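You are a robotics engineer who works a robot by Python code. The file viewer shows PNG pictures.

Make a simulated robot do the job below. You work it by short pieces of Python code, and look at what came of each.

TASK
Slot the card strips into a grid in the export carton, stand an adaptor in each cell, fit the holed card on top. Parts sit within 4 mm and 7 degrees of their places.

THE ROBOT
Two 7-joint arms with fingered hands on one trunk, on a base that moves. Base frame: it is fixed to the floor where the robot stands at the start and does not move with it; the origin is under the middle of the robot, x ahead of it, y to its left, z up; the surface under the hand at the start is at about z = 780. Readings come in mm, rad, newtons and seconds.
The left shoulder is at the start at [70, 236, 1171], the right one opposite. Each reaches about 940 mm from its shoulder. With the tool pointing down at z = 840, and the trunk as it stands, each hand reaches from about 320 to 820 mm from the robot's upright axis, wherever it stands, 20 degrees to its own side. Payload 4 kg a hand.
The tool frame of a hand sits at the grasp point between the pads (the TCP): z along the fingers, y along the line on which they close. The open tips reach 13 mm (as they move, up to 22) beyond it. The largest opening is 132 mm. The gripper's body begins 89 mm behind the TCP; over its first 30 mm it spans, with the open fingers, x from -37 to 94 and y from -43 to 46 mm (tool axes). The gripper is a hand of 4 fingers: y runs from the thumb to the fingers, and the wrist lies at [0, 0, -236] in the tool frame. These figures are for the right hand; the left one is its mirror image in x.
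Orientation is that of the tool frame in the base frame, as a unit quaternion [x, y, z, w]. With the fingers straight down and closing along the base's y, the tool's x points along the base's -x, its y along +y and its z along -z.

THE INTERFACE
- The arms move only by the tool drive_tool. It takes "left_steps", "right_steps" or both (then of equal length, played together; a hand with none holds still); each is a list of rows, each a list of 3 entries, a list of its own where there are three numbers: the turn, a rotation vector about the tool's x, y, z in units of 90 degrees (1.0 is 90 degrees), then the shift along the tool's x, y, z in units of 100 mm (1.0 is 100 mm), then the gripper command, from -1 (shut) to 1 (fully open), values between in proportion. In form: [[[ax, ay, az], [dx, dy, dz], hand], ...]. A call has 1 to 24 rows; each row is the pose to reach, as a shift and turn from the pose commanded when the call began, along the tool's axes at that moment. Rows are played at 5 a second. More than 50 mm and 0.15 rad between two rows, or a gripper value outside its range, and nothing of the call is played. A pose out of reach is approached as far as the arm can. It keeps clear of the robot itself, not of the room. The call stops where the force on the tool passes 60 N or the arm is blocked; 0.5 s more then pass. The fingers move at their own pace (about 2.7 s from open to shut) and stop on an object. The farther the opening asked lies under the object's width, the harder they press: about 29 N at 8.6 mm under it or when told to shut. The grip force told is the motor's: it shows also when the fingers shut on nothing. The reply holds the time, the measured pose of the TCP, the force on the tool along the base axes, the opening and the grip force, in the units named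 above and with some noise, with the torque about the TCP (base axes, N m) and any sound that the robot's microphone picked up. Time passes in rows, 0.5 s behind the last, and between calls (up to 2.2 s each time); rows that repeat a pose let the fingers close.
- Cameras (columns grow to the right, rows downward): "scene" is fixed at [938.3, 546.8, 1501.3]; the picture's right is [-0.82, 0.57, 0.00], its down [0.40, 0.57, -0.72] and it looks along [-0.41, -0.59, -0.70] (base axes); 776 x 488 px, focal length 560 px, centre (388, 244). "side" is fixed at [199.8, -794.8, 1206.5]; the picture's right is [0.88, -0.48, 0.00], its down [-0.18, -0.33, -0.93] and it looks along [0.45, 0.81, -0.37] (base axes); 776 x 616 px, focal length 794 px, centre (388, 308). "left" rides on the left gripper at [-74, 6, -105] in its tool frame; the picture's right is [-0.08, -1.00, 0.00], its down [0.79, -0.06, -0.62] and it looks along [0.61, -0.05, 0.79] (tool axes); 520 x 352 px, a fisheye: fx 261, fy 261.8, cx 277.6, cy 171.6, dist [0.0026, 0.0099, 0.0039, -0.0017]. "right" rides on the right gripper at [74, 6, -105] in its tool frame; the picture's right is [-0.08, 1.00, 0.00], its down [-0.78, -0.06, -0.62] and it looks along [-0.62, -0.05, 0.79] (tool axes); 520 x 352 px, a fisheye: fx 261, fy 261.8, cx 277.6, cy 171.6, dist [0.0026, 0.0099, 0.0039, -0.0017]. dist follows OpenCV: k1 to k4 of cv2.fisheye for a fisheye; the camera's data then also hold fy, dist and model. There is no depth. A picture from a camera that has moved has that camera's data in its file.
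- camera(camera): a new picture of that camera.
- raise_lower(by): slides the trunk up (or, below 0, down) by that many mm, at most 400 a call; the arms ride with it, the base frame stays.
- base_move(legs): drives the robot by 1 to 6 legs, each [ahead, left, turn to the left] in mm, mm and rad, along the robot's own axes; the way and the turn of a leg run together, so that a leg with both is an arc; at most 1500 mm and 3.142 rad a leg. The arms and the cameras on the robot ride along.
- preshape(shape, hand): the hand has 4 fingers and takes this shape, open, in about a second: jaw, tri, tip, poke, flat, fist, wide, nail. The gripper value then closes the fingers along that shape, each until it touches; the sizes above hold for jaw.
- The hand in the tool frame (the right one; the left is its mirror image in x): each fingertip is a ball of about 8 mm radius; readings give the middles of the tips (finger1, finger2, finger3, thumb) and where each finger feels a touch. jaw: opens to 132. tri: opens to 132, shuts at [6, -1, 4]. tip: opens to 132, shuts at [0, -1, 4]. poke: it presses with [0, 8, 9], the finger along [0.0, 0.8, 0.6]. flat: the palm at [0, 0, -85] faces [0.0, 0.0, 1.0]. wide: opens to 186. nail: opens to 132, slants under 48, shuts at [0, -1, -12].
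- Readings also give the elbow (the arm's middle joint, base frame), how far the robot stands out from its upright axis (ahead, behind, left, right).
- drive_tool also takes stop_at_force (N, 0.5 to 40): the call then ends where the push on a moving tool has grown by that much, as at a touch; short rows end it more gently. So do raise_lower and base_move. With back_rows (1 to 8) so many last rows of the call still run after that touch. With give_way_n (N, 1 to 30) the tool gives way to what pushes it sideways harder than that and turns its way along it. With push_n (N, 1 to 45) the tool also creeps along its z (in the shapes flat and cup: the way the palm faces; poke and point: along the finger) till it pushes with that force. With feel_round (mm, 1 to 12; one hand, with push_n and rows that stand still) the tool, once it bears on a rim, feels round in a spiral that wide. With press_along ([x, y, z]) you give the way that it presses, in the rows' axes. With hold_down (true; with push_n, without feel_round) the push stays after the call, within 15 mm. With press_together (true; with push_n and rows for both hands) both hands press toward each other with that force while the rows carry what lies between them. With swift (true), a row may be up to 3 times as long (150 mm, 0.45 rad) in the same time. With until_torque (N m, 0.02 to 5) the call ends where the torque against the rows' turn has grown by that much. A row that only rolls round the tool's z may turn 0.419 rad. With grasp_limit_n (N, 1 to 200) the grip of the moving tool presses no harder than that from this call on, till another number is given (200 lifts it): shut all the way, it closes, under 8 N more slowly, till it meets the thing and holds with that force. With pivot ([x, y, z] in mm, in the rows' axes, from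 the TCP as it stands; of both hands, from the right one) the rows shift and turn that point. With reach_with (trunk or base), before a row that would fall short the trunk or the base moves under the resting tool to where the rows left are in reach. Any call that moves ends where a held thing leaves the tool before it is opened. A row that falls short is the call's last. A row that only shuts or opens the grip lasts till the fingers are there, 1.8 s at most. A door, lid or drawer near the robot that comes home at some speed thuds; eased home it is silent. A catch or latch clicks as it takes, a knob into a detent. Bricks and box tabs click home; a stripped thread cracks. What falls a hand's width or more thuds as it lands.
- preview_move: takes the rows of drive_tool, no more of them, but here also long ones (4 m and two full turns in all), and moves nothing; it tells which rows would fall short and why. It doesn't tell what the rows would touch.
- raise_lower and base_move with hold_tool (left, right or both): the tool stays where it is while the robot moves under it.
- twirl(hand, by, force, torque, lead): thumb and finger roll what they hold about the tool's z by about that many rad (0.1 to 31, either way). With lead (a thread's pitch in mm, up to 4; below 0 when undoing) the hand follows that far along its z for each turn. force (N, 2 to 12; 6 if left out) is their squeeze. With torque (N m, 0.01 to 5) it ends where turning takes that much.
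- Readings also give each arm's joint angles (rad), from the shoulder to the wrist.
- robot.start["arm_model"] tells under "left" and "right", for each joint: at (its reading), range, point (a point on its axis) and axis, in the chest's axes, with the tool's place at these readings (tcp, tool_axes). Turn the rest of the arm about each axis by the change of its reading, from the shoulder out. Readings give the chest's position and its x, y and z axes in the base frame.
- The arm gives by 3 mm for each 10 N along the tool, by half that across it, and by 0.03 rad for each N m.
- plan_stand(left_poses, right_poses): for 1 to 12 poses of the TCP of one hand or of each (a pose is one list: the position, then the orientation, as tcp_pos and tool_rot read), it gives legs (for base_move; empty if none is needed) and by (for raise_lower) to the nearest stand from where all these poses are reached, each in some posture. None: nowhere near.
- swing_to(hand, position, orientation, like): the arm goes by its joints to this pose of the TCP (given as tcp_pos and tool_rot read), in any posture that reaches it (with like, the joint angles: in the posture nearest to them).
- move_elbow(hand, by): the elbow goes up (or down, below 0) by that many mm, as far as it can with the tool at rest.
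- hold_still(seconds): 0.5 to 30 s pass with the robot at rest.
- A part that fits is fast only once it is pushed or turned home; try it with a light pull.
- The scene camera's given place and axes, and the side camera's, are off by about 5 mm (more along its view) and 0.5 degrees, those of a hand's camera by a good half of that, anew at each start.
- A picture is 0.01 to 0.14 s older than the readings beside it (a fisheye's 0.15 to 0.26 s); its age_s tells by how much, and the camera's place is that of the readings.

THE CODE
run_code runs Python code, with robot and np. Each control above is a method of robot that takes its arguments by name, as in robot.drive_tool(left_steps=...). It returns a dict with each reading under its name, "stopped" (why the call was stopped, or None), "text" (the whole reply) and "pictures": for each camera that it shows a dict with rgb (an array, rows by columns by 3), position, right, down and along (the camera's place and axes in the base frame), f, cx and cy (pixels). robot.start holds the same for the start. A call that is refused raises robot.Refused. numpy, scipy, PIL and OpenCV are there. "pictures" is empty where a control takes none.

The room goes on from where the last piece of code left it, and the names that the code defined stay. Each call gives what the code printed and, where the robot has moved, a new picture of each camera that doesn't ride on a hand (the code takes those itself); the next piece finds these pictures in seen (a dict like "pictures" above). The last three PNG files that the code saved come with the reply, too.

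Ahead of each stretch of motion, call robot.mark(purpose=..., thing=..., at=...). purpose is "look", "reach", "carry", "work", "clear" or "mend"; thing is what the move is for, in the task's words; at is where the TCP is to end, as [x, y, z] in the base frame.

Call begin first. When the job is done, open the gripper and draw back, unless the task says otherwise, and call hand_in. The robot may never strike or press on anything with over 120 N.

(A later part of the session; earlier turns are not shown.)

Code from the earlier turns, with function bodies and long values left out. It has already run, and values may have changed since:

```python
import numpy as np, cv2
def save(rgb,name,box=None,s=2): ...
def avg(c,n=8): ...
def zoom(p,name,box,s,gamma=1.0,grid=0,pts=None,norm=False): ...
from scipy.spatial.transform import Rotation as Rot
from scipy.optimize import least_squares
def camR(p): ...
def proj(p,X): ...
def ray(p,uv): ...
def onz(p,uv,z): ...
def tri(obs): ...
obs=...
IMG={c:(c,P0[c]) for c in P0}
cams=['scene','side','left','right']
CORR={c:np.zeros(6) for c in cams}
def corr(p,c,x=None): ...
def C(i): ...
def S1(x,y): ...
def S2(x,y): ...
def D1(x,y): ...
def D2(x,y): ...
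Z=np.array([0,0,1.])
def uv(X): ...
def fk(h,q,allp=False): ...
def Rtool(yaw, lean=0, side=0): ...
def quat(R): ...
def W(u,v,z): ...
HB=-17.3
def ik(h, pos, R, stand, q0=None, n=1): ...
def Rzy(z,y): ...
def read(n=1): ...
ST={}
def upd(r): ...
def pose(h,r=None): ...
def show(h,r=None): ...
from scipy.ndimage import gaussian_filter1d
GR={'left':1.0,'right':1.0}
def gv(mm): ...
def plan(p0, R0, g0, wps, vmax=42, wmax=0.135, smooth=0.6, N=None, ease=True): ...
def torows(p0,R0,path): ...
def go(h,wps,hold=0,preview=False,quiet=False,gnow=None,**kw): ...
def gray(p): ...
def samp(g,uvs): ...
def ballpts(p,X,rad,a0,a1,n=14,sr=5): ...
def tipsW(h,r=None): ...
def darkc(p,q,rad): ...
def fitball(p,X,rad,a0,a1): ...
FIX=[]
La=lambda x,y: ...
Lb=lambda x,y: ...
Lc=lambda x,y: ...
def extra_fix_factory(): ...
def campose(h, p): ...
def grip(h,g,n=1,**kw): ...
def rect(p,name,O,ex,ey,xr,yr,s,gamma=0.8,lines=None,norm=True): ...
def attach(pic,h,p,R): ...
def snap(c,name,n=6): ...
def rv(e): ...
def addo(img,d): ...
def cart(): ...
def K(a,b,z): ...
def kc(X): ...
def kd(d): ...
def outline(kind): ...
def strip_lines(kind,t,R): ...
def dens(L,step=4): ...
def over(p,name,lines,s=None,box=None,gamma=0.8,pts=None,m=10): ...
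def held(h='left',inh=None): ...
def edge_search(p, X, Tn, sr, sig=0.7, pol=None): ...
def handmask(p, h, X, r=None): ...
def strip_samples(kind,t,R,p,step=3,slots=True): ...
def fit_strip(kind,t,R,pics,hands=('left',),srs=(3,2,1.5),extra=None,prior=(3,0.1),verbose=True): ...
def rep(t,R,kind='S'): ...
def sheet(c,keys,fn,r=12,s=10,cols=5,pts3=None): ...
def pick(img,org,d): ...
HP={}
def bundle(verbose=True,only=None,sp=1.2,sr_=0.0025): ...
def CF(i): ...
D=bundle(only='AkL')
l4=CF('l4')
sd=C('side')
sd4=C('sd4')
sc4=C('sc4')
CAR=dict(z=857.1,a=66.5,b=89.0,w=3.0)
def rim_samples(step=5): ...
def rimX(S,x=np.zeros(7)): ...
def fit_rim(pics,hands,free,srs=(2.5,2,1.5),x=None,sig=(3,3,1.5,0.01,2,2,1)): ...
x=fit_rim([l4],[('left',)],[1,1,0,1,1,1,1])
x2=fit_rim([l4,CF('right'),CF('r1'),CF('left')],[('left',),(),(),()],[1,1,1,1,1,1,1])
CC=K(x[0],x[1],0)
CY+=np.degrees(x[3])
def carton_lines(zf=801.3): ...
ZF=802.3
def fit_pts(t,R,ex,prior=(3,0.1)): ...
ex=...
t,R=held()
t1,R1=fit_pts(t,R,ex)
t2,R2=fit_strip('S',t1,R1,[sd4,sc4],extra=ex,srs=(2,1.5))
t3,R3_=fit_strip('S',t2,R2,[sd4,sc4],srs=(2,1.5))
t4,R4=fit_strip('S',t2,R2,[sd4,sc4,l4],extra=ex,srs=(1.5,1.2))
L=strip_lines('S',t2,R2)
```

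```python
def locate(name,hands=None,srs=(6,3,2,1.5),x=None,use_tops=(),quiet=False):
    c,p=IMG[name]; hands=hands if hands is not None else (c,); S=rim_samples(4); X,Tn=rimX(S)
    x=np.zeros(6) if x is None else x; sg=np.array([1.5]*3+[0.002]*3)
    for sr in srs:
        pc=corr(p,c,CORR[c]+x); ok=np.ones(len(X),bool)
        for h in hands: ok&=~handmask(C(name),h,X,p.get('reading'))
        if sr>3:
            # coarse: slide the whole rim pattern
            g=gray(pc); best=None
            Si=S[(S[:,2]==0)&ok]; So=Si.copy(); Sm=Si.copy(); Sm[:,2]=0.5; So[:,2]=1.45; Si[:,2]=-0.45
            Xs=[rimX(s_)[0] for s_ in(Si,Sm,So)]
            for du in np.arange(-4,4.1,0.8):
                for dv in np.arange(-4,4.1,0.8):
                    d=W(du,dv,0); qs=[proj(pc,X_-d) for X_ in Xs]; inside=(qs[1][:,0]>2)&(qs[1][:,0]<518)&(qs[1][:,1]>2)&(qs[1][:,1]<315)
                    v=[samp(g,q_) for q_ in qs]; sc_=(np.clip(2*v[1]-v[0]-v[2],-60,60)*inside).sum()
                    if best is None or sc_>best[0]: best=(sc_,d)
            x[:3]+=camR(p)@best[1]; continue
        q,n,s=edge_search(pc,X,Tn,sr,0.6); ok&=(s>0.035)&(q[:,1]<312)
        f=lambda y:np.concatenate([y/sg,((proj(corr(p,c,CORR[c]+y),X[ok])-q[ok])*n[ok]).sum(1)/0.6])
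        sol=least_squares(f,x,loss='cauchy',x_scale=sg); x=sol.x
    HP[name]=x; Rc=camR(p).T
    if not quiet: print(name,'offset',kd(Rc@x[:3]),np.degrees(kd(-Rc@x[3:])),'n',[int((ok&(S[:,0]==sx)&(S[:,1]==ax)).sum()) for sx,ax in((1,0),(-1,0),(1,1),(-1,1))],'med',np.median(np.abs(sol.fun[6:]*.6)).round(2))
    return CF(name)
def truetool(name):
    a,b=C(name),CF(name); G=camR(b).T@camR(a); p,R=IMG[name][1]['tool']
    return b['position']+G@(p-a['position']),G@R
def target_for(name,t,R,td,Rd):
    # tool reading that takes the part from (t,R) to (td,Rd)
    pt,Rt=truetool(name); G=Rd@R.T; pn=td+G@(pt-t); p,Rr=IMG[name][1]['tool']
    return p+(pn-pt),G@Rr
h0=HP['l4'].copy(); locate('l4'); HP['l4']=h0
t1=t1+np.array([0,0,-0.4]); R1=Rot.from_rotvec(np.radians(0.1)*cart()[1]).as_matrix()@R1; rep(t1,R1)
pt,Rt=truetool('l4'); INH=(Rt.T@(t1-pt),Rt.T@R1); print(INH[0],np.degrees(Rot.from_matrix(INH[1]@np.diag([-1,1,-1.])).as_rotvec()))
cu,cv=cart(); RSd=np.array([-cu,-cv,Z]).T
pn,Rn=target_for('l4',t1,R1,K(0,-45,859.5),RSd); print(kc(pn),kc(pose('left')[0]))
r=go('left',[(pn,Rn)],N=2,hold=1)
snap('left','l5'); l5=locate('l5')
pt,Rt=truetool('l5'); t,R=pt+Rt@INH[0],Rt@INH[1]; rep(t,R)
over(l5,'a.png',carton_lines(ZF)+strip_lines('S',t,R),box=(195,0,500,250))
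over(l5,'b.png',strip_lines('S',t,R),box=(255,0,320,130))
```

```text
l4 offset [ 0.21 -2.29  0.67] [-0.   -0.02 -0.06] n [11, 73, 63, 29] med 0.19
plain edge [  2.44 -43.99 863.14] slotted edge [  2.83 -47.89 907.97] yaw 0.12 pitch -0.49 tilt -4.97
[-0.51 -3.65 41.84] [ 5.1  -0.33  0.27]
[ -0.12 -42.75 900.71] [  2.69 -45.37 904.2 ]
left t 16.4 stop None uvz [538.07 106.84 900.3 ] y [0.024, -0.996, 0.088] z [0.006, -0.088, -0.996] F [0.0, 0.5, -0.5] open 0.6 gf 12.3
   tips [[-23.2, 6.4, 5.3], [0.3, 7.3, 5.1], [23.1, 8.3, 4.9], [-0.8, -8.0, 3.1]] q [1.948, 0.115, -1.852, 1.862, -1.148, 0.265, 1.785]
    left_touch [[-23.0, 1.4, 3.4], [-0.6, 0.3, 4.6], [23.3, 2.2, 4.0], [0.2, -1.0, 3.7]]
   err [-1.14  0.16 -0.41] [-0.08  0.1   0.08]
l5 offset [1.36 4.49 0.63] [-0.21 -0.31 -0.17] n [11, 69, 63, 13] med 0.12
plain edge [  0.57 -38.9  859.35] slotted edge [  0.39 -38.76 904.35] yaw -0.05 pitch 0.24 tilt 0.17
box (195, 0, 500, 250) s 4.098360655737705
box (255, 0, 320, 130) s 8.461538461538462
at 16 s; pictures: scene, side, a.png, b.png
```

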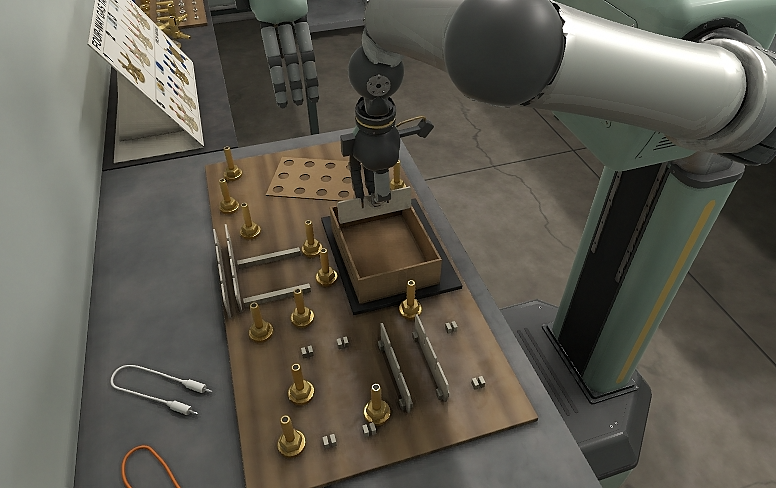

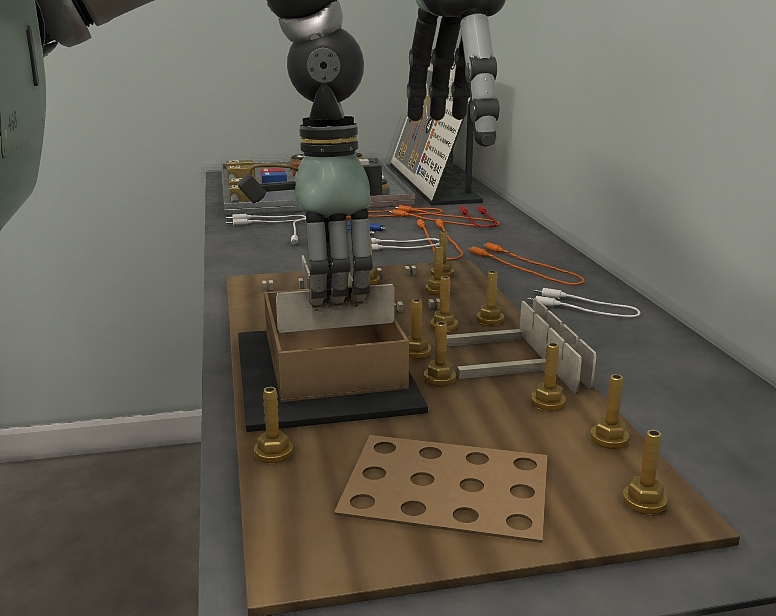

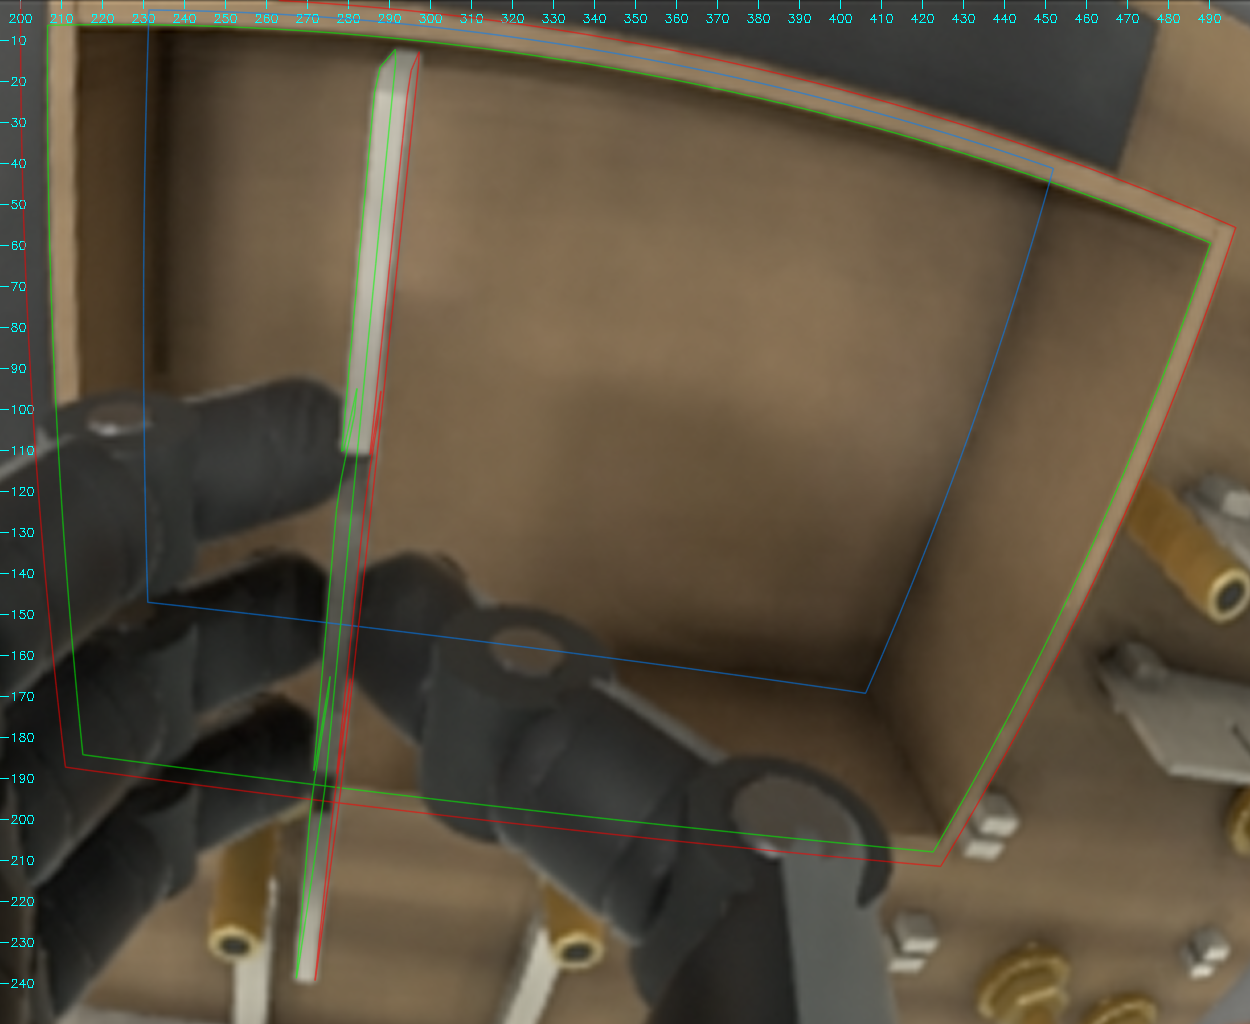

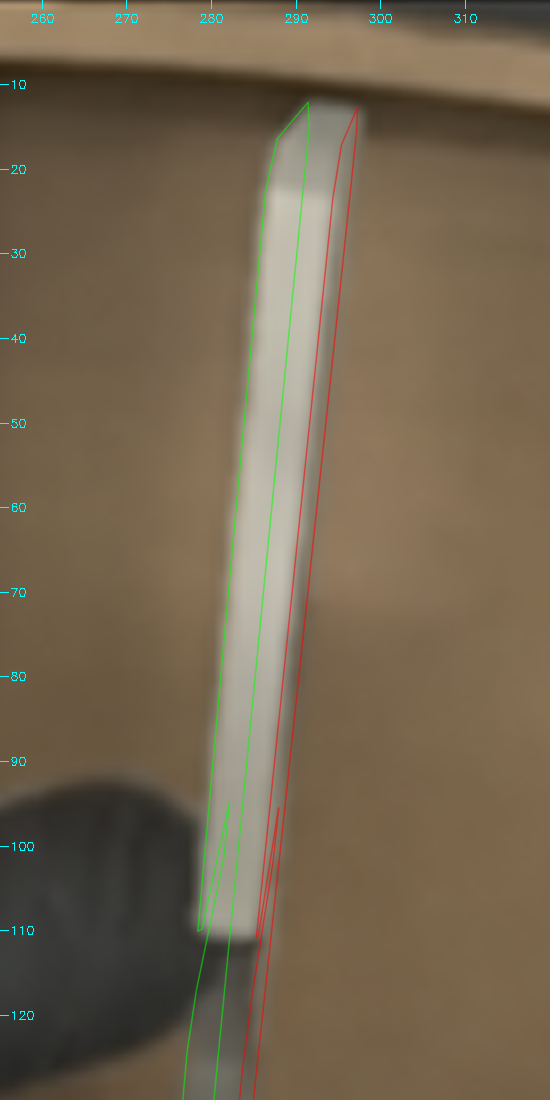

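```python
def pol_search(p,X,Tn,Xin,sr,sig=0.6):
    # brightest side is toward Xin
    g=gray(p); q=proj(p,X); tq=proj(p,X+Tn*0.5)-q; tq/=np.linalg.norm(tq,axis=1)[:,None]; n=np.stack([-tq[:,1],tq[:,0]],1)
    n*=np.sign(((proj(p,Xin)-q)*n).sum(1))[:,None]
    t=np.arange(-sr-2,sr+2.01,0.1)
    pr=sum(samp(g,q[:,None,:]+t[None,:,None]*n[:,None,:]+k*tq[:,None,:]) for k in(-1,0,1))/3
    G=gaussian_filter1d(pr,sig*10,axis=1,order=1,mode='nearest')*10; m=np.abs(t)<=sr; Gm=G[:,m]; k=Gm.argmax(1)
    h,w=g.shape; ok=(k>0)&(k<m.sum()-1)&(q[:,0]>3)&(q[:,0]<w-3)&(q[:,1]>1.5)&(q[:,1]<h-3)
    return q+t[m][k][:,None]*n,n,Gm.max(1)*ok
def locate(name,hands=None,srs=(5,3,2,1.5),x=None,quiet=False):
    c,p=IMG[name]; hands=hands if hands is not None else (c,); S=rim_samples(4); X,Tn=rimX(S); Sm=S.copy(); Sm[:,2]=0.5; Xm=rimX(Sm)[0]
    x=np.zeros(6) if x is None else x.copy(); sg=np.array([1.5]*3+[0.002]*3); vis=np.ones(len(X),bool)
    for h in hands: vis&=~handmask(C(name),h,X,p.get('reading'))
    for sr in (7,)+tuple(srs):
        pc=corr(p,c,CORR[c]+x)
        q,n,s=pol_search(pc,X,Tn,Xm,sr); ok=vis&(s>2.5)&(q[:,1]<312)
        f=lambda y:np.concatenate([y/sg,((proj(corr(p,c,CORR[c]+y),X[ok])-q[ok])*n[ok]).sum(1)/max(0.6,sr/4)])
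        sol=least_squares(f,x,loss='cauchy',x_scale=sg); x=sol.x
    HP[name]=x; Rc=camR(p).T
    if not quiet: print(name,'offset',kd(Rc@x[:3]),np.degrees(kd(-Rc@x[3:])),'n',[int((ok&(S[:,0]==sx)&(S[:,1]==ax)).sum()) for sx,ax in((1,0),(-1,0),(1,1),(-1,1))],'med',np.median(np.abs(sol.fun[6:]*.6)).round(2))
    return CF(name)
h0=HP['l4'].copy(); locate('l4'); HP['l4']=h0
l5=locate('l5')
pt,Rt=truetool('l5'); t,R=pt+Rt@INH[0],Rt@INH[1]; rep(t,R)
over(l5,'a.png',carton_lines(ZF)+strip_lines('S',t,R),box=(195,0,510,250),pts=[proj(l5,D[k])[0] for k in('A4','A5','A11')])
```

```text
l4 offset [ 0.4  -2.38  0.66] [ 0.02  0.02 -0.03] n [7, 73, 64, 29] med 0.1
l5 offset [1.43 0.43 3.65] [ 0.13 -0.28 -0.13] n [2, 76, 64, 27] med 0.1
plain edge [  0.55 -42.02 862.3 ] slotted edge [  0.39 -42.16 907.3 ] yaw -0.01 pitch 0.2 tilt -0.17
box (195, 0, 510, 250) s 3.9682539682539684
at 16 s; pictures: a.png
```

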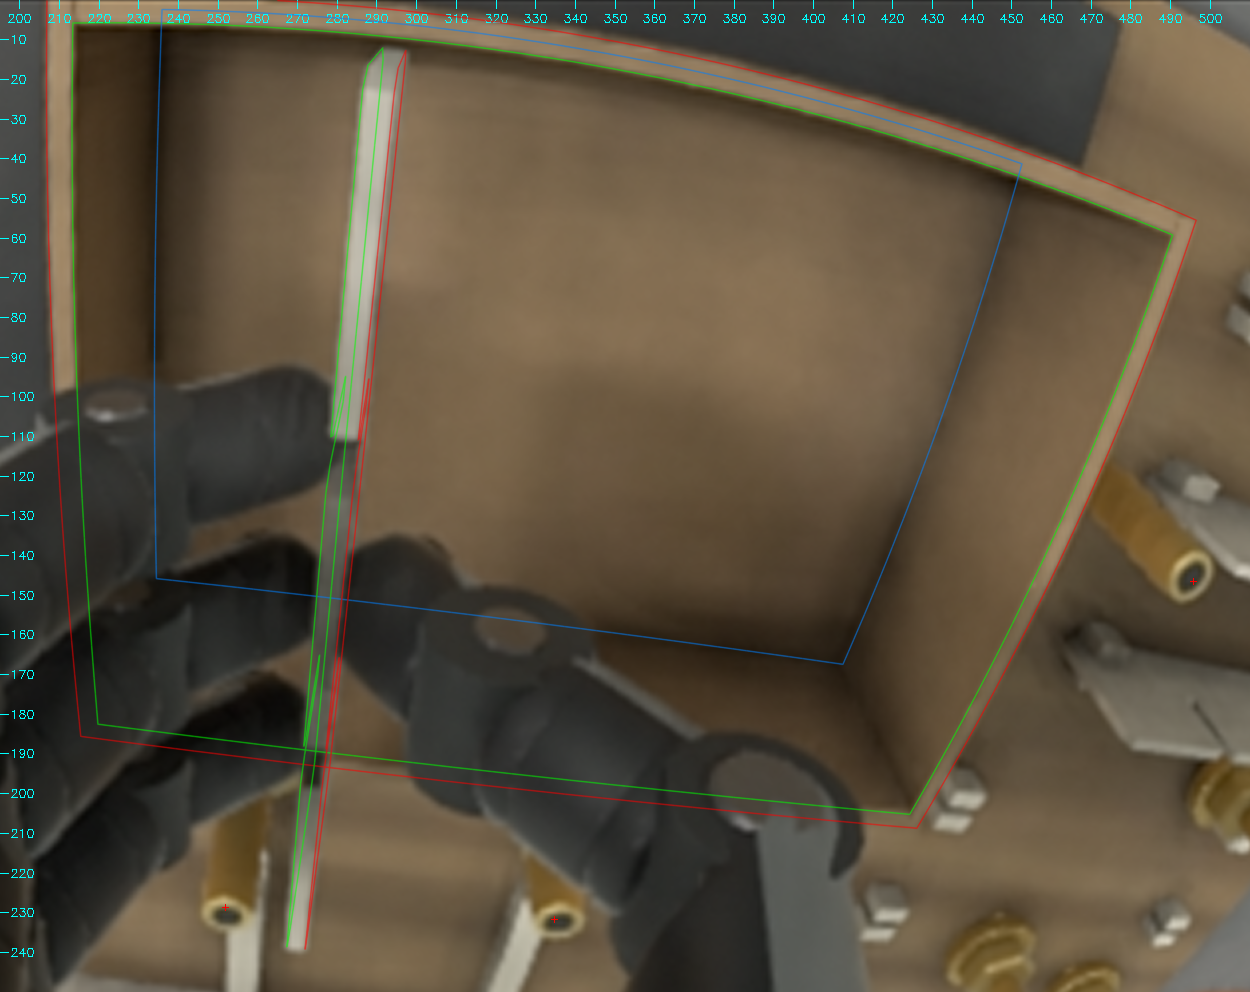

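```python
p=IMG['l5'][1]; print('cam own place - tcp based',kd(p['position0']-p['position']))
q=avg('left',6); print('new own place',kd(q['position']-p['position']),'img diff',np.abs(q['rgb']-p['rgb']).mean())
r=upd(robot.hold_still(seconds=0.5)); show('left')
snap('left','l6'); p6=IMG['l6'][1]; print('own',kd(p6['position0']-p6['position']),'img diff',np.abs(p6['rgb']-p['rgb']).mean(),np.abs(p6['rgb']-q['rgb']).mean())
l6=locate('l6')
pt,Rt=truetool('l6'); t,R=pt+Rt@INH[0],Rt@INH[1]; rep(t,R)
over(l6,'a.png',carton_lines(ZF)+strip_lines('S',t,R),box=(195,0,510,250),pts=[proj(l6,D[k])[0] for k in('A4','A5','A11')])
```

```text
cam own place - tcp based [ 0.45 -0.1  -0.31]
new own place [ 0.45 -0.1  -0.31] img diff 2.8951850233100234
left t 16.9 stop None uvz [538.06 106.53 900.3 ] y [0.024, -0.996, 0.088] z [0.006, -0.088, -0.996] F [-0.4, 1.0, 0.7] open 0.6 gf 11.5
   tips [[-23.2, 6.4, 5.3], [0.3, 7.3, 5.1], [23.1, 8.3, 4.9], [-0.8, -8.0, 3.1]] q [1.948, 0.117, -1.852, 1.862, -1.148, 0.267, 1.785]
    left_touch [[-22.7, 1.1, 4.0], [0.3, 1.1, 3.1], [23.8, 1.6, 3.6], [-0.7, -2.0, 4.2]]
own [ 0.45 -0.1  -0.31] img diff 8.467414226398601 8.997628023018647
l6 offset [ 0.77 -1.37  0.59] [-0.    0.06 -0.08] n [9, 82, 62, 27] med 0.1
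plain edge [ -1.   -44.41 858.81] slotted edge [ -0.89 -44.44 903.81] yaw 0.05 pitch -0.14 tilt -0.03
box (195, 0, 510, 250) s 3.9682539682539684
at 17 s; pictures: scene, side, a.png
```

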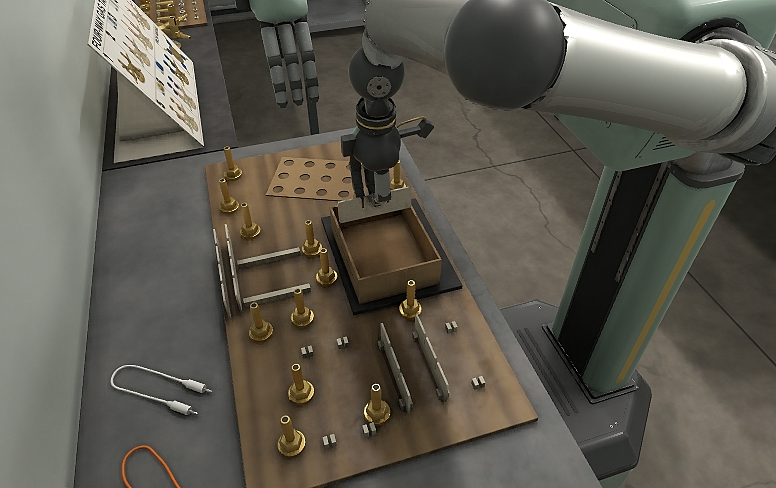

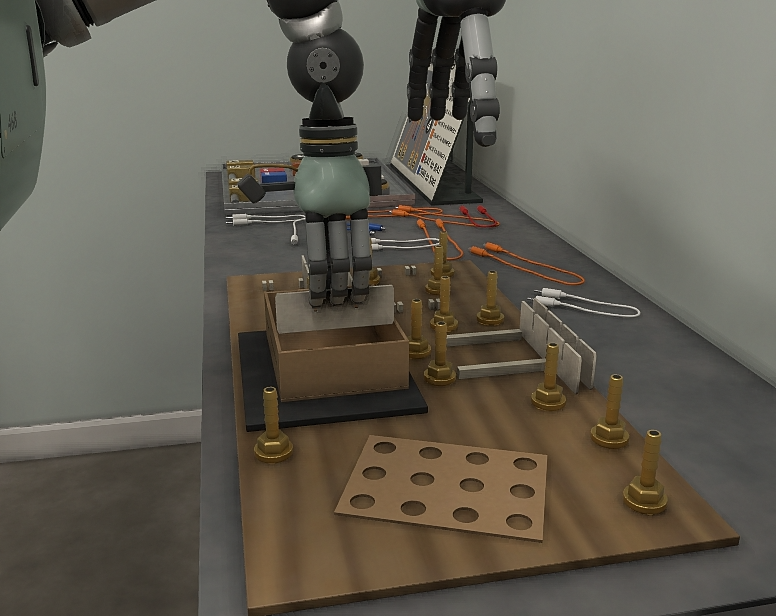

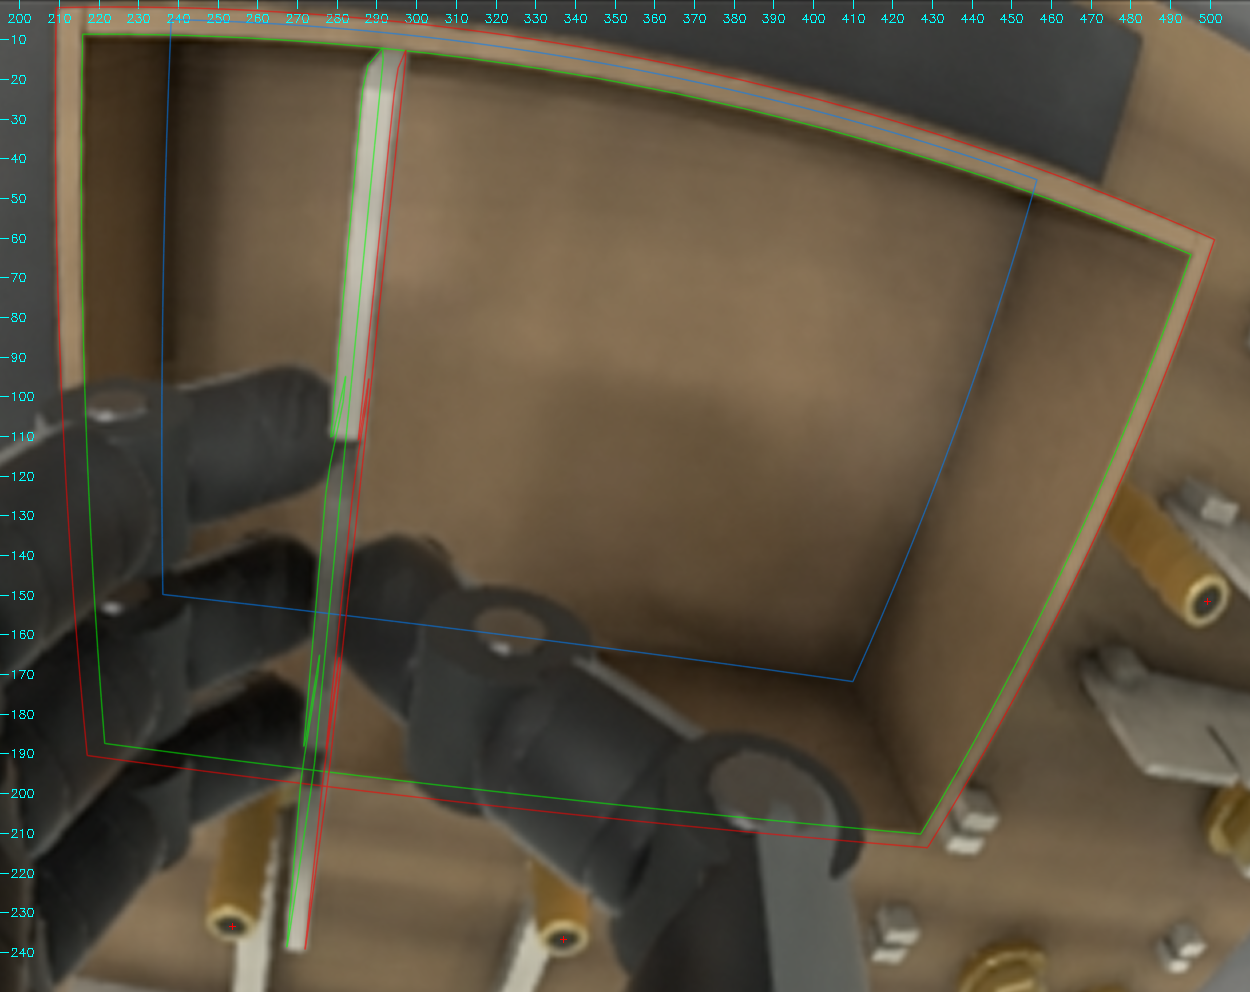

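```python
NI=[10]
def look(h='left',settle=True,loc=True,**kw):
    if settle: upd(robot.hold_still(seconds=0.5))
    NI[0]+=1; name=h[0]+str(NI[0]); snap(h,name); ST['img']=name
    if loc: locate(name,**kw)
    return name
def nowstrip(name,inh=None):
    inh=inh or INH; pt,Rt=truetool(name); return pt+Rt@inh[0],Rt@inh[1]
pa,Ra=target_for('l6',t,R,K(0,-45,857.5),RSd); pb,Rb=target_for('l6',t,R,K(0,-45,ZF+2.5),RSd)
r=go('left',[(pa,Ra),(pb,Rb)],vmax=6,smooth=0.2,stop_at_force=6)
n=look(); print(ST['r']['left_mean force']); t,R=nowstrip(n); rep(t,R)
over(CF(n),'a.png',carton_lines(ZF)+strip_lines('S',t,R),box=(150,0,520,290))
over(CF(n),'b.png',strip_lines('S',t,R),box=(255,0,320,130))
```

```text
left t 19.7 stop None uvz [539.93 106.58 846.8 ] y [0.016, -0.996, 0.087] z [0.012, -0.087, -0.996] F [0.2, 0.6, 0.5] open 0.9 gf 11.9
   tips [[-23.2, 6.4, 5.3], [0.7, 7.4, 4.6], [23.2, 7.2, 4.9], [-0.8, -8.0, 3.1]] q [1.866, 0.091, -1.934, 1.843, -1.084, 0.164, 1.765]
    left_touch [[-23.1, 0.7, 3.8], [0.5, 1.0, 3.8], [23.5, 0.9, 4.1], [0.2, -2.2, 3.0]]
   err [0.96 0.61 0.51] [ 0.09 -0.22 -0.39]
l11 offset [ 0.21 -0.36  0.65] [-0.11  0.06 -0.11] n [55, 72, 39, 22] med 0.11
[-0.11, -0.22, -0.57]
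plain edge [  0.45 -43.6  805.38] slotted edge [  0.28 -43.58 850.38] yaw -0.43 pitch 0.22 tilt 0.02
box (150, 0, 520, 290) s 3.3783783783783785
box (255, 0, 320, 130) s 8.461538461538462
at 20 s; pictures: scene, side, a.png, b.png
```

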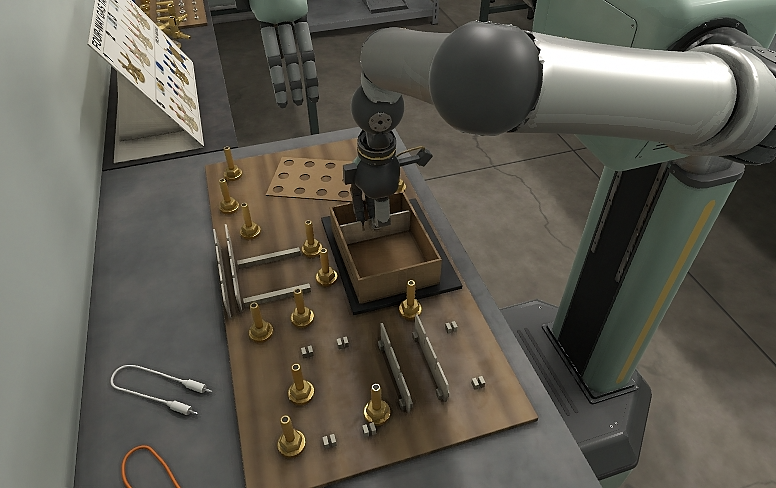

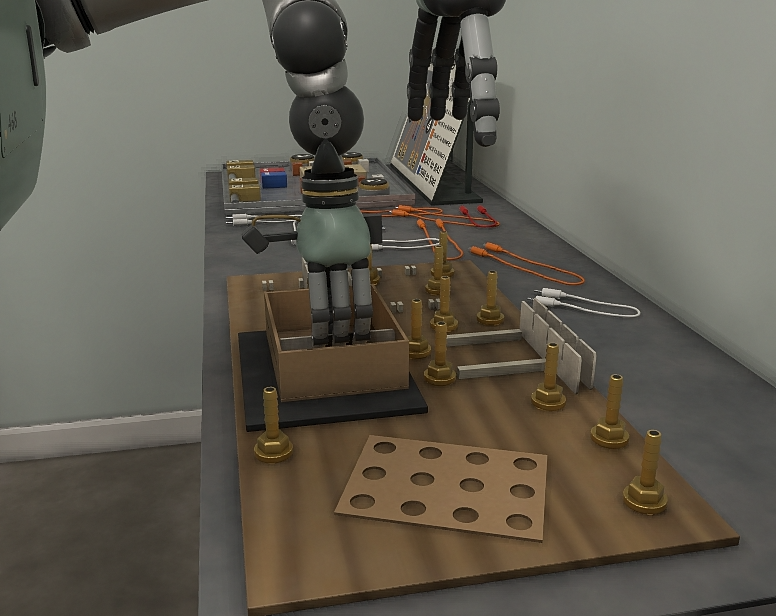

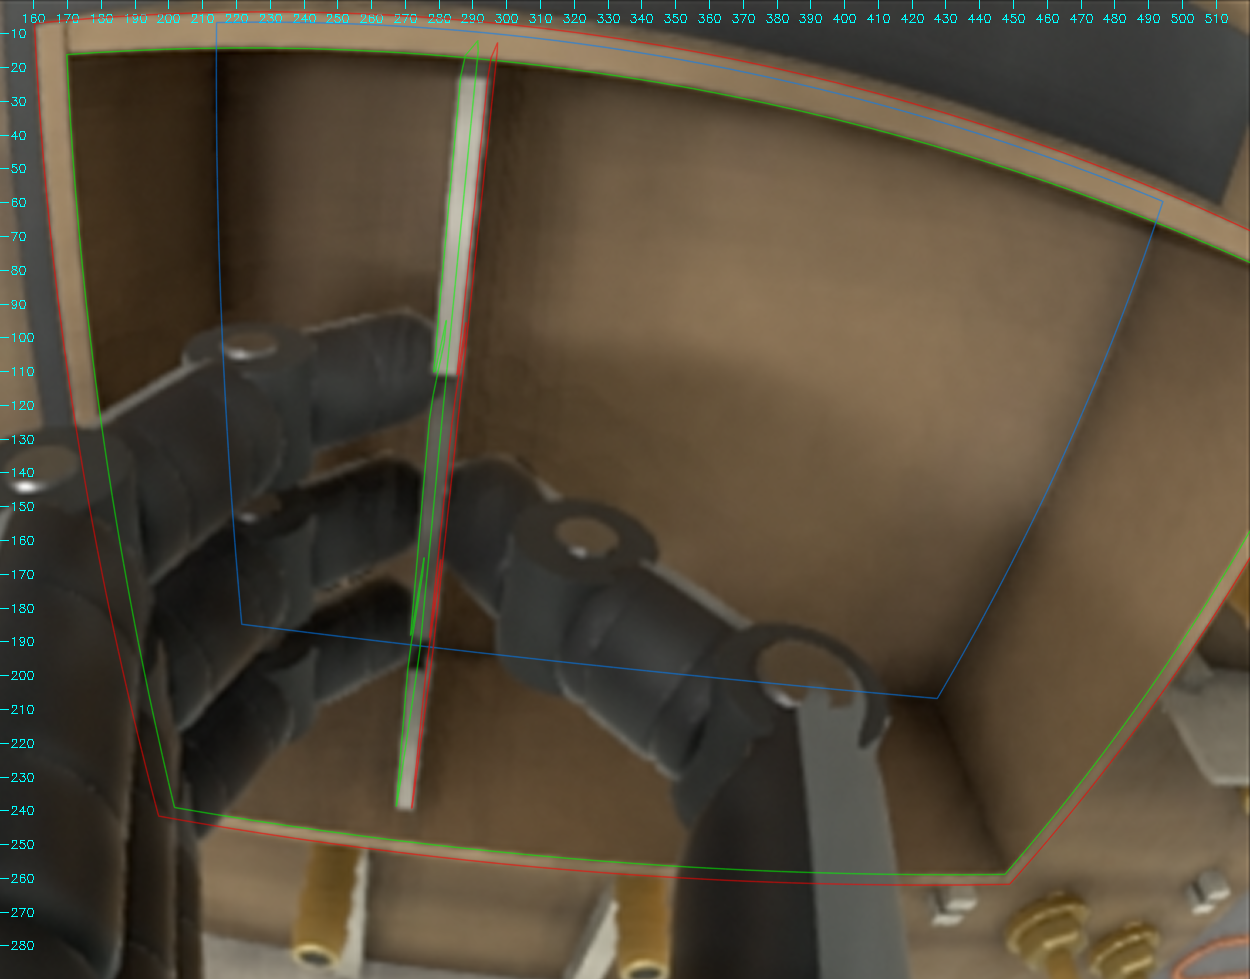

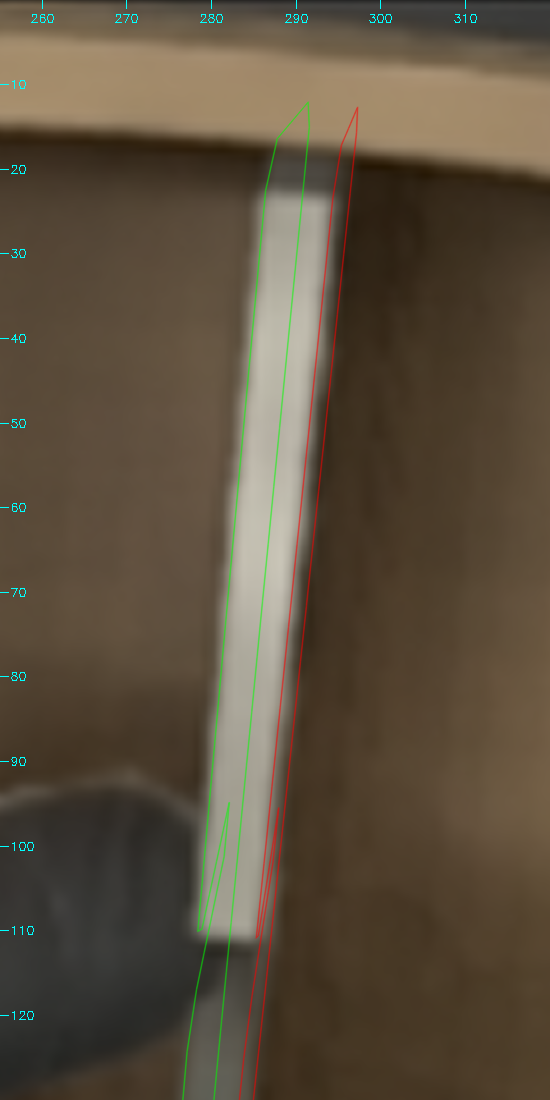

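```python
pa,Ra=target_for(n,t,R,K(0.1,-45,ZF+1.5),RSd); pb,Rb=target_for(n,t,R,K(0.1,-45,ZF-2),RSd)
r=go('left',[(pa,Ra),(pb,Rb)],vmax=0.8,smooth=0.1,stop_at_force=2.5,ease=False)
n=look(); print(ST['r']['left_mean force']); t,R=nowstrip(n); rep(t,R)
zoom(CF(n),'a.png',(255,0,320,130),8.46,0.5,10)
over(CF(n),'b.png',strip_lines('S',t,R),box=(255,0,320,130),gamma=0.5)
s_=snap('scene','tmp'); over(s_,'c.png',strip_lines('S',t,R),gamma=0.6)
```

```text
left t 22.1 stop stopped in row 7 (left hand): the force on the tool changed by as much as was asked; the commanded pose now lies on the row's line, as far along as the tool got uvz [540.17 104.46 844.9 ] y [0.026, -0.996, 0.087] z [0.012, -0.087, -0.996] F [0.9, 0.5, 0.4] open 1.2 gf 11.8
   tips [[-22.7, 6.7, 3.7], [0.7, 7.4, 4.6], [23.2, 7.2, 4.9], [-0.8, -8.0, 3.1]] q [1.859, 0.084, -1.934, 1.834, -1.086, 0.162, 1.772]
    left_touch [[-23.7, 1.9, 4.3], [0.0, 1.3, 3.6], [24.2, 0.2, 4.3], [-0.2, -1.5, 3.0]]
   err [ 0.53 -0.77  3.18] [-0.02 -0.2   0.16]
l12 offset [0.05 0.04 0.47] [-0.09  0.06 -0.21] n [55, 70, 36, 22] med 0.1
[-0.35, 0.26, 0.56]
plain edge [  0.62 -45.56 803.29] slotted edge [  0.47 -45.56 848.29] yaw 0.06 pitch 0.19 tilt -0.0
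box (255, 0, 320, 130) s 8.461538461538462
box (328, 200, 419, 255) s 12
at 23 s; pictures: scene, side, a.png, b.png, c.png
```

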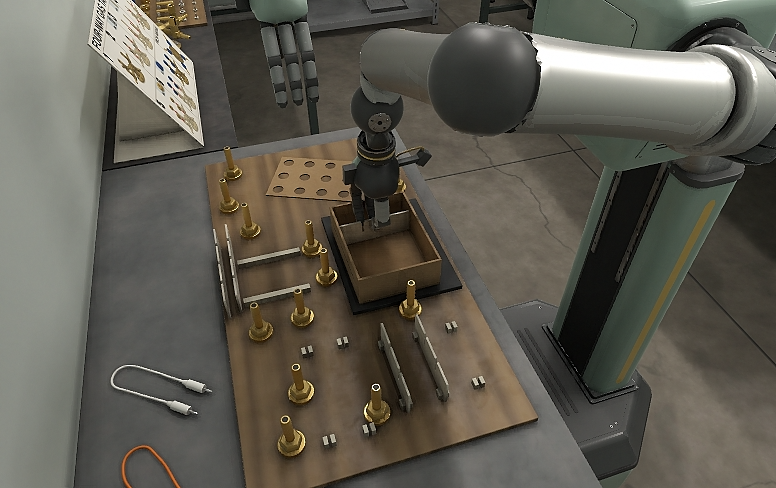

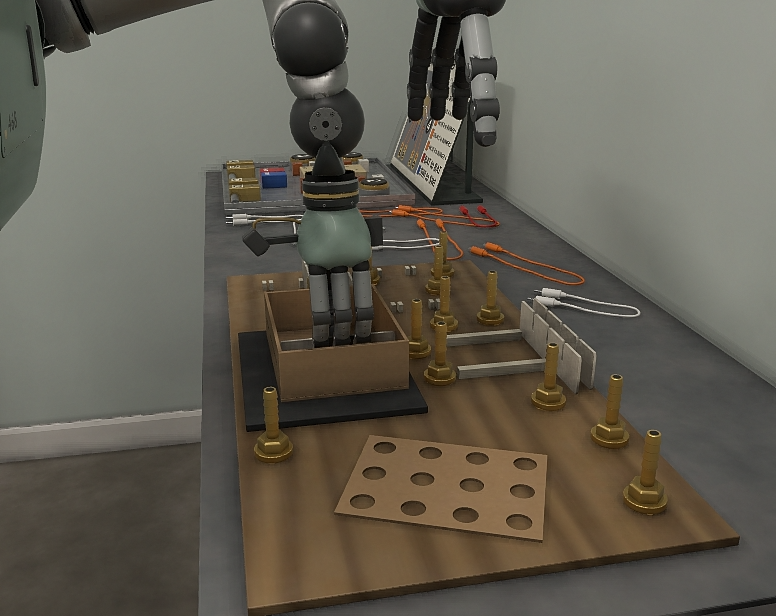

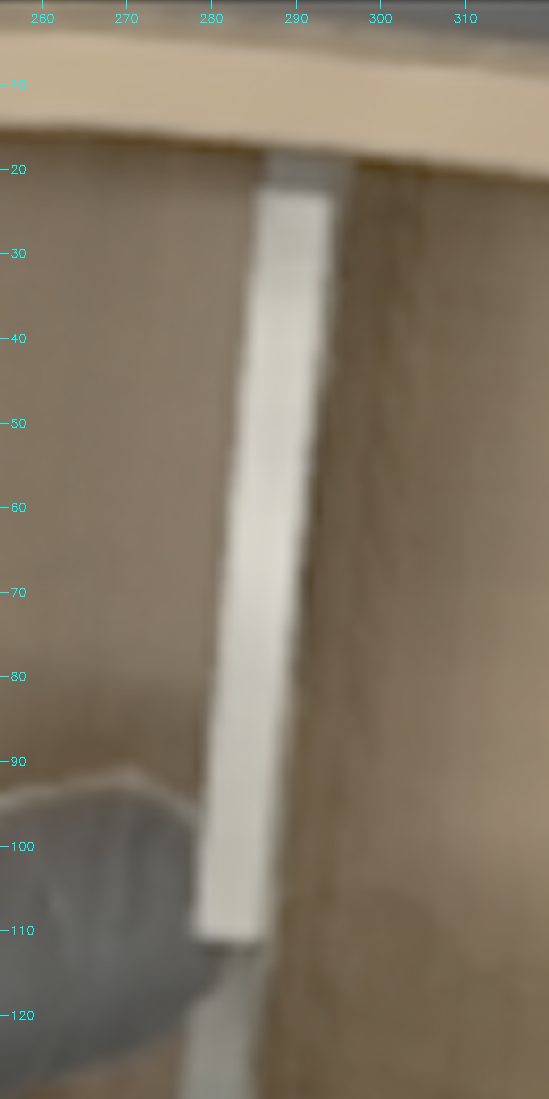

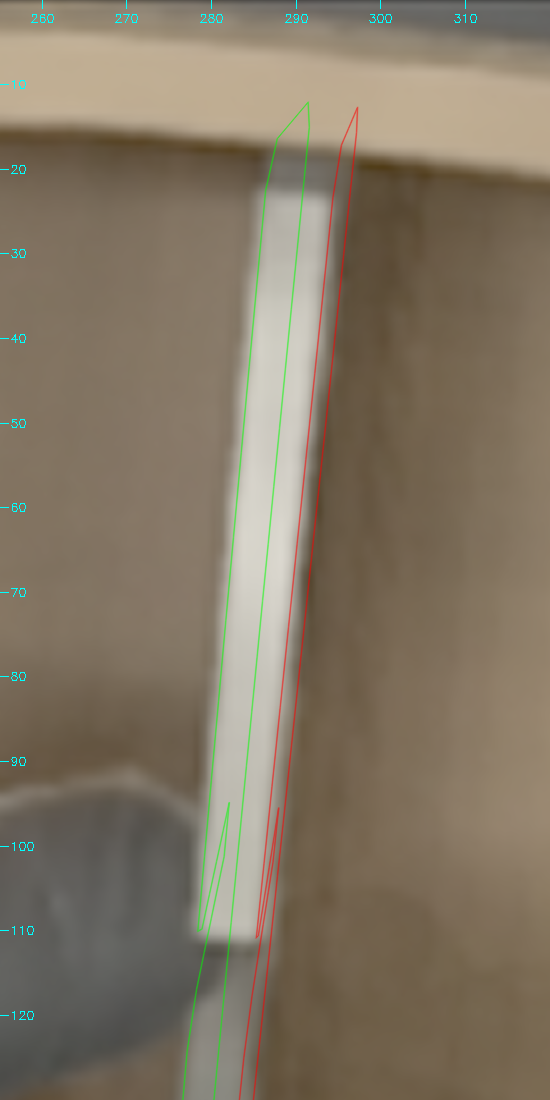

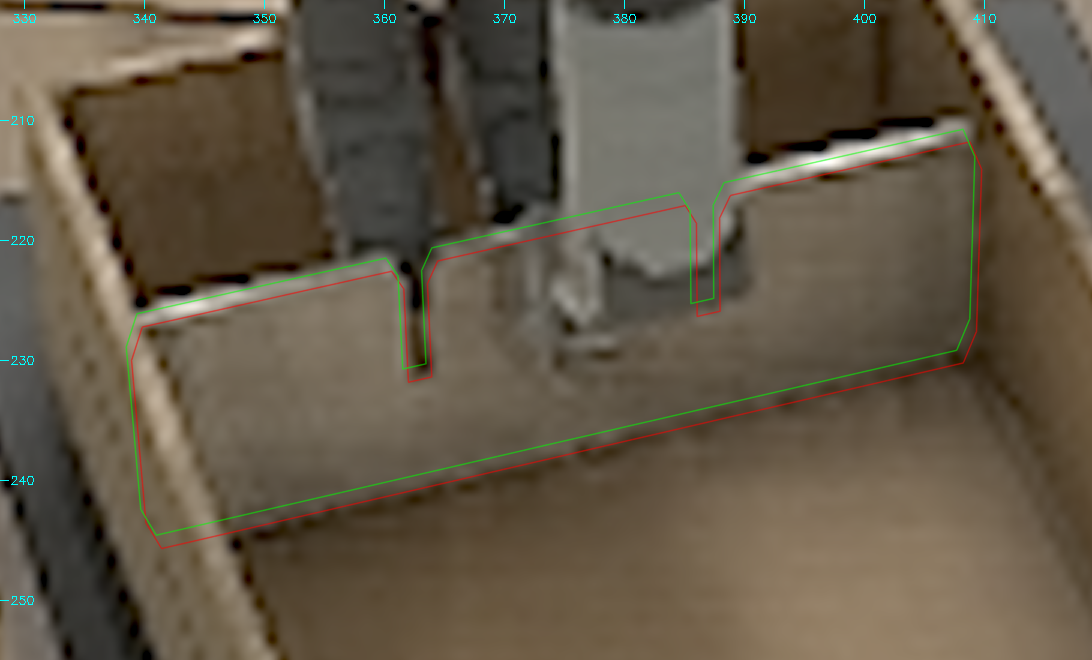

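```python
robot.mark(purpose='clear',thing='short card strip',at=(pose('left')[0]+Z*70).tolist())
r=grip('left',gv(7.5),2)
n=look(); 
def topline(c,kind,t,R,hands=(),sr=4,z=None):
    # fit the bright upper edge face of a strip: lateral offset and yaw; returns the offsets at both ends
    H=62 if kind=='S' else 85; sl=[22.5,-22.5] if kind=='S' else [45,0,-45]
    zz=45 if R[2,2]>0 else 0
    xs=np.array([x for x in np.arange(-H,H+.1,2) if min(abs(x-s) for s in sl)>5.5]); g=gray(c)
    ys=np.arange(-sr-3,sr+3.01,0.05); X=t+xs[:,None,None]*R[:,0]+ys[None,:,None]*R[:,1]+zz*R[:,2]
    pr=samp(g,proj(c,X.reshape(-1,3)).reshape(len(xs),len(ys),2)); G=gaussian_filter1d(pr,5,axis=1,order=1,mode='nearest')
    S=G[:,:-60]-G[:,60:]; yc=ys[30:-30]; k=S.argmax(1); y=yc[k]; w=S.max(1)
    ok=w>0.25*np.median(w)
    for h in hands: ok&=~handmask(c,h,t+xs[:,None]*R[:,0]+zz*R[:,2]+0*R[:,1])|(np.abs(xs)>34)
    s=least_squares(lambda a:a[0]+a[1]*xs[ok]/H-y[ok],[np.median(y[ok]),0],loss='cauchy',f_scale=0.2)
    a=s.x; e=[kc(t+x*R[:,0]+(a[0]+a[1]*x/H)*R[:,1]+zz*R[:,2]) for x in(-H,H)]
    print('top edge ends',e[0],e[1],'n',ok.sum(),'med',np.median(np.abs(s.fun)).round(2)); return e
topline(CF(n),'S',K(0,-45,803.2),RSd)
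over(CF(n),'b.png',strip_lines('S',K(0.3,-45.6,803.2),RSd),box=(230,0,340,250),gamma=0.6)
```

```text
left t 24.1 stop None uvz [540.2  104.36 844.8 ] y [0.026, -0.996, 0.087] z [0.012, -0.087, -0.996] F [0.3, -0.6, 0.6] open 8.1 gf 0.0
   tips [[-23.2, 10.8, 5.2], [0.2, 11.1, 4.8], [23.9, 10.9, 5.2], [0.1, -12.8, 1.8]] q [1.859, 0.084, -1.934, 1.834, -1.086, 0.161, 1.772]
l13 offset [ 0.03 -0.02  0.5 ] [-0.08  0.08 -0.2 ] n [57, 70, 36, 19] med 0.1
top edge ends [ 62.   -44.82 848.2 ] [-62.   -45.75 848.2 ] n 51 med 0.05
box (230, 0, 340, 250) s 4.4
at 25 s; pictures: scene, side, b.png
```

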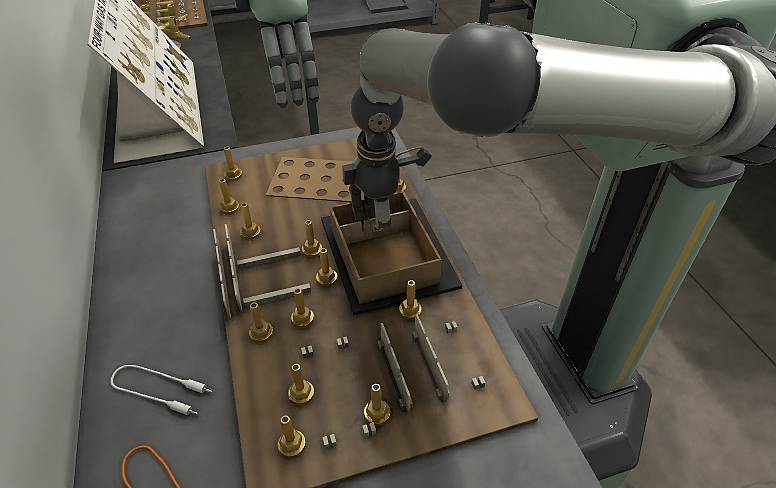

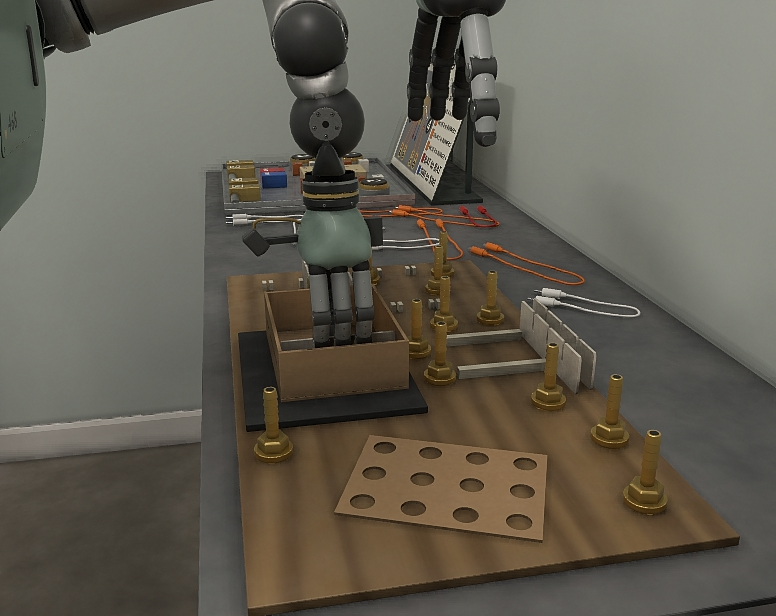

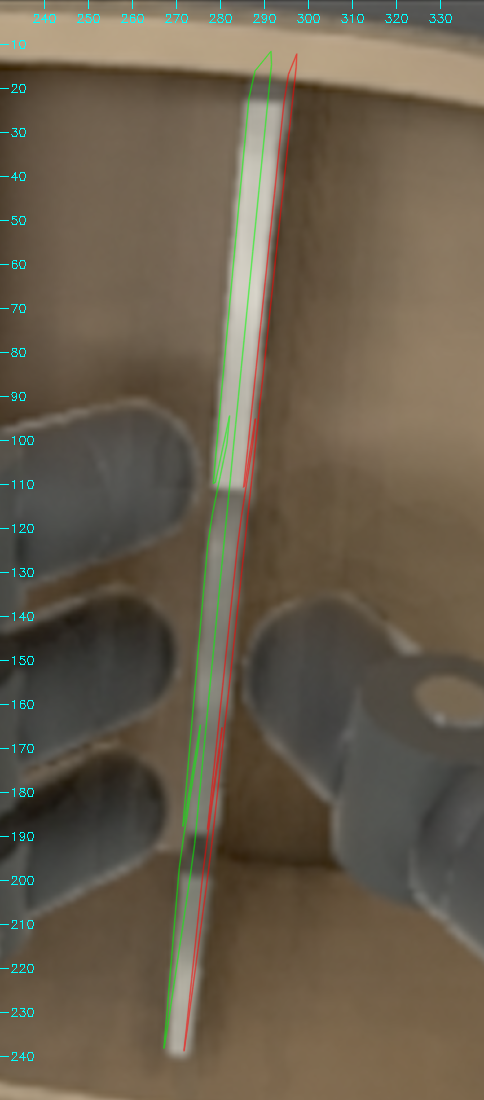

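```python
CMD={h:pose(h) for h in('left','right')}
def go(h,wps,hold=0,preview=False,quiet=False,gnow=None,absolute=False,**kw):
    pk={k:kw.pop(k) for k in ('vmax','wmax','smooth','N','ease') if k in kw}
    p0,R0=CMD[h] if absolute else pose(h)
    path=plan(p0,R0,GR[h] if gnow is None else gnow,wps,**pk); path+= [path[-1]]*hold
    if preview:
        tx=robot.preview_move(**{h+'_steps':torows(p0,R0,path[-24:])})['text']; print(len(path),tx.split('fingertips')[0][:600]); return 'every row is in reach' in tx
    while path:
        part,path=path[:24],path[24:]
        r=upd(robot.drive_tool(**{h+'_steps':torows(p0,R0,part)},**kw)); GR[h]=part[-1][2]
        pc,Rc=CMD[h]; CMD[h]=(pc+Rc@R0.T@(part[-1][0]-p0),Rc@R0.T@part[-1][1])
        if r['stopped']:
            CMD[h]=pose(h); break
        p0,R0=part[-1][0],part[-1][1]
    if not quiet:
        show(h); p,R=pose(h); print('   err',uv(p-part[-1][0]),np.degrees(uv(Rot.from_matrix(R@part[-1][1].T).as_rotvec())),'vs cmd',uv(p-CMD[h][0]))
    return r
RS5=Rtool(HB+180,-5)
p,R=pose('left'); g2=W(535.9,381.6,834.2)
robot.mark(purpose='reach',thing='short card strip',at=g2.tolist())
wps=[(p+Z*3,R,gv(13)),(p+Z*62,R,gv(16)),(W(536,370,905),RS5),(g2+Z*35,RS5),(g2,RS5,gv(15))]
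if go('left',wps,preview=True):
    r=go('left',wps,hold=0,smooth=0.4)
    n=look(loc=False); show('left')
    zoom(C(n),'a.png',(150,0,450,330),3.5,0.8,20,[proj(C(n),D[k])[0] for k in D if k[:2] in('S2','S3') or k=='A11'])
```

```text
16 every row is in reach
left 
left t 28.3 stop None uvz [534.4  381.58 834.  ] y [-0.996, 0.001, 0.089] z [-0.089, 0.001, -0.996] F [-0.3, -0.6, 0.2] open 16.8 gf 0.0
   tips [[-23.5, 16.2, 4.8], [-0.2, 15.2, 4.6], [23.0, 16.3, 4.3], [-0.1, -17.7, 2.5]] q [1.997, 0.712, -2.215, 2.091, -1.136, 0.19, -0.283]
   err [-1.5  -0.02 -0.2 ] [ 0.04  0.09 -0.04] vs cmd [-1.5  -0.02 -0.2 ]
left t 28.8 stop None uvz [534.34 383.13 835.4 ] y [-0.996, 0.001, 0.09] z [-0.09, 0.002, -0.996] F [0.6, 0.6, -0.4] open 16.8 gf 0.1
   tips [[-23.5, 16.2, 4.8], [-0.2, 15.2, 4.6], [23.0, 16.3, 4.3], [-0.1, -17.7, 2.5]] q [1.998, 0.714, -2.217, 2.091, -1.136, 0.19, -0.284]
at 29 s; pictures: scene, side, a.png
```

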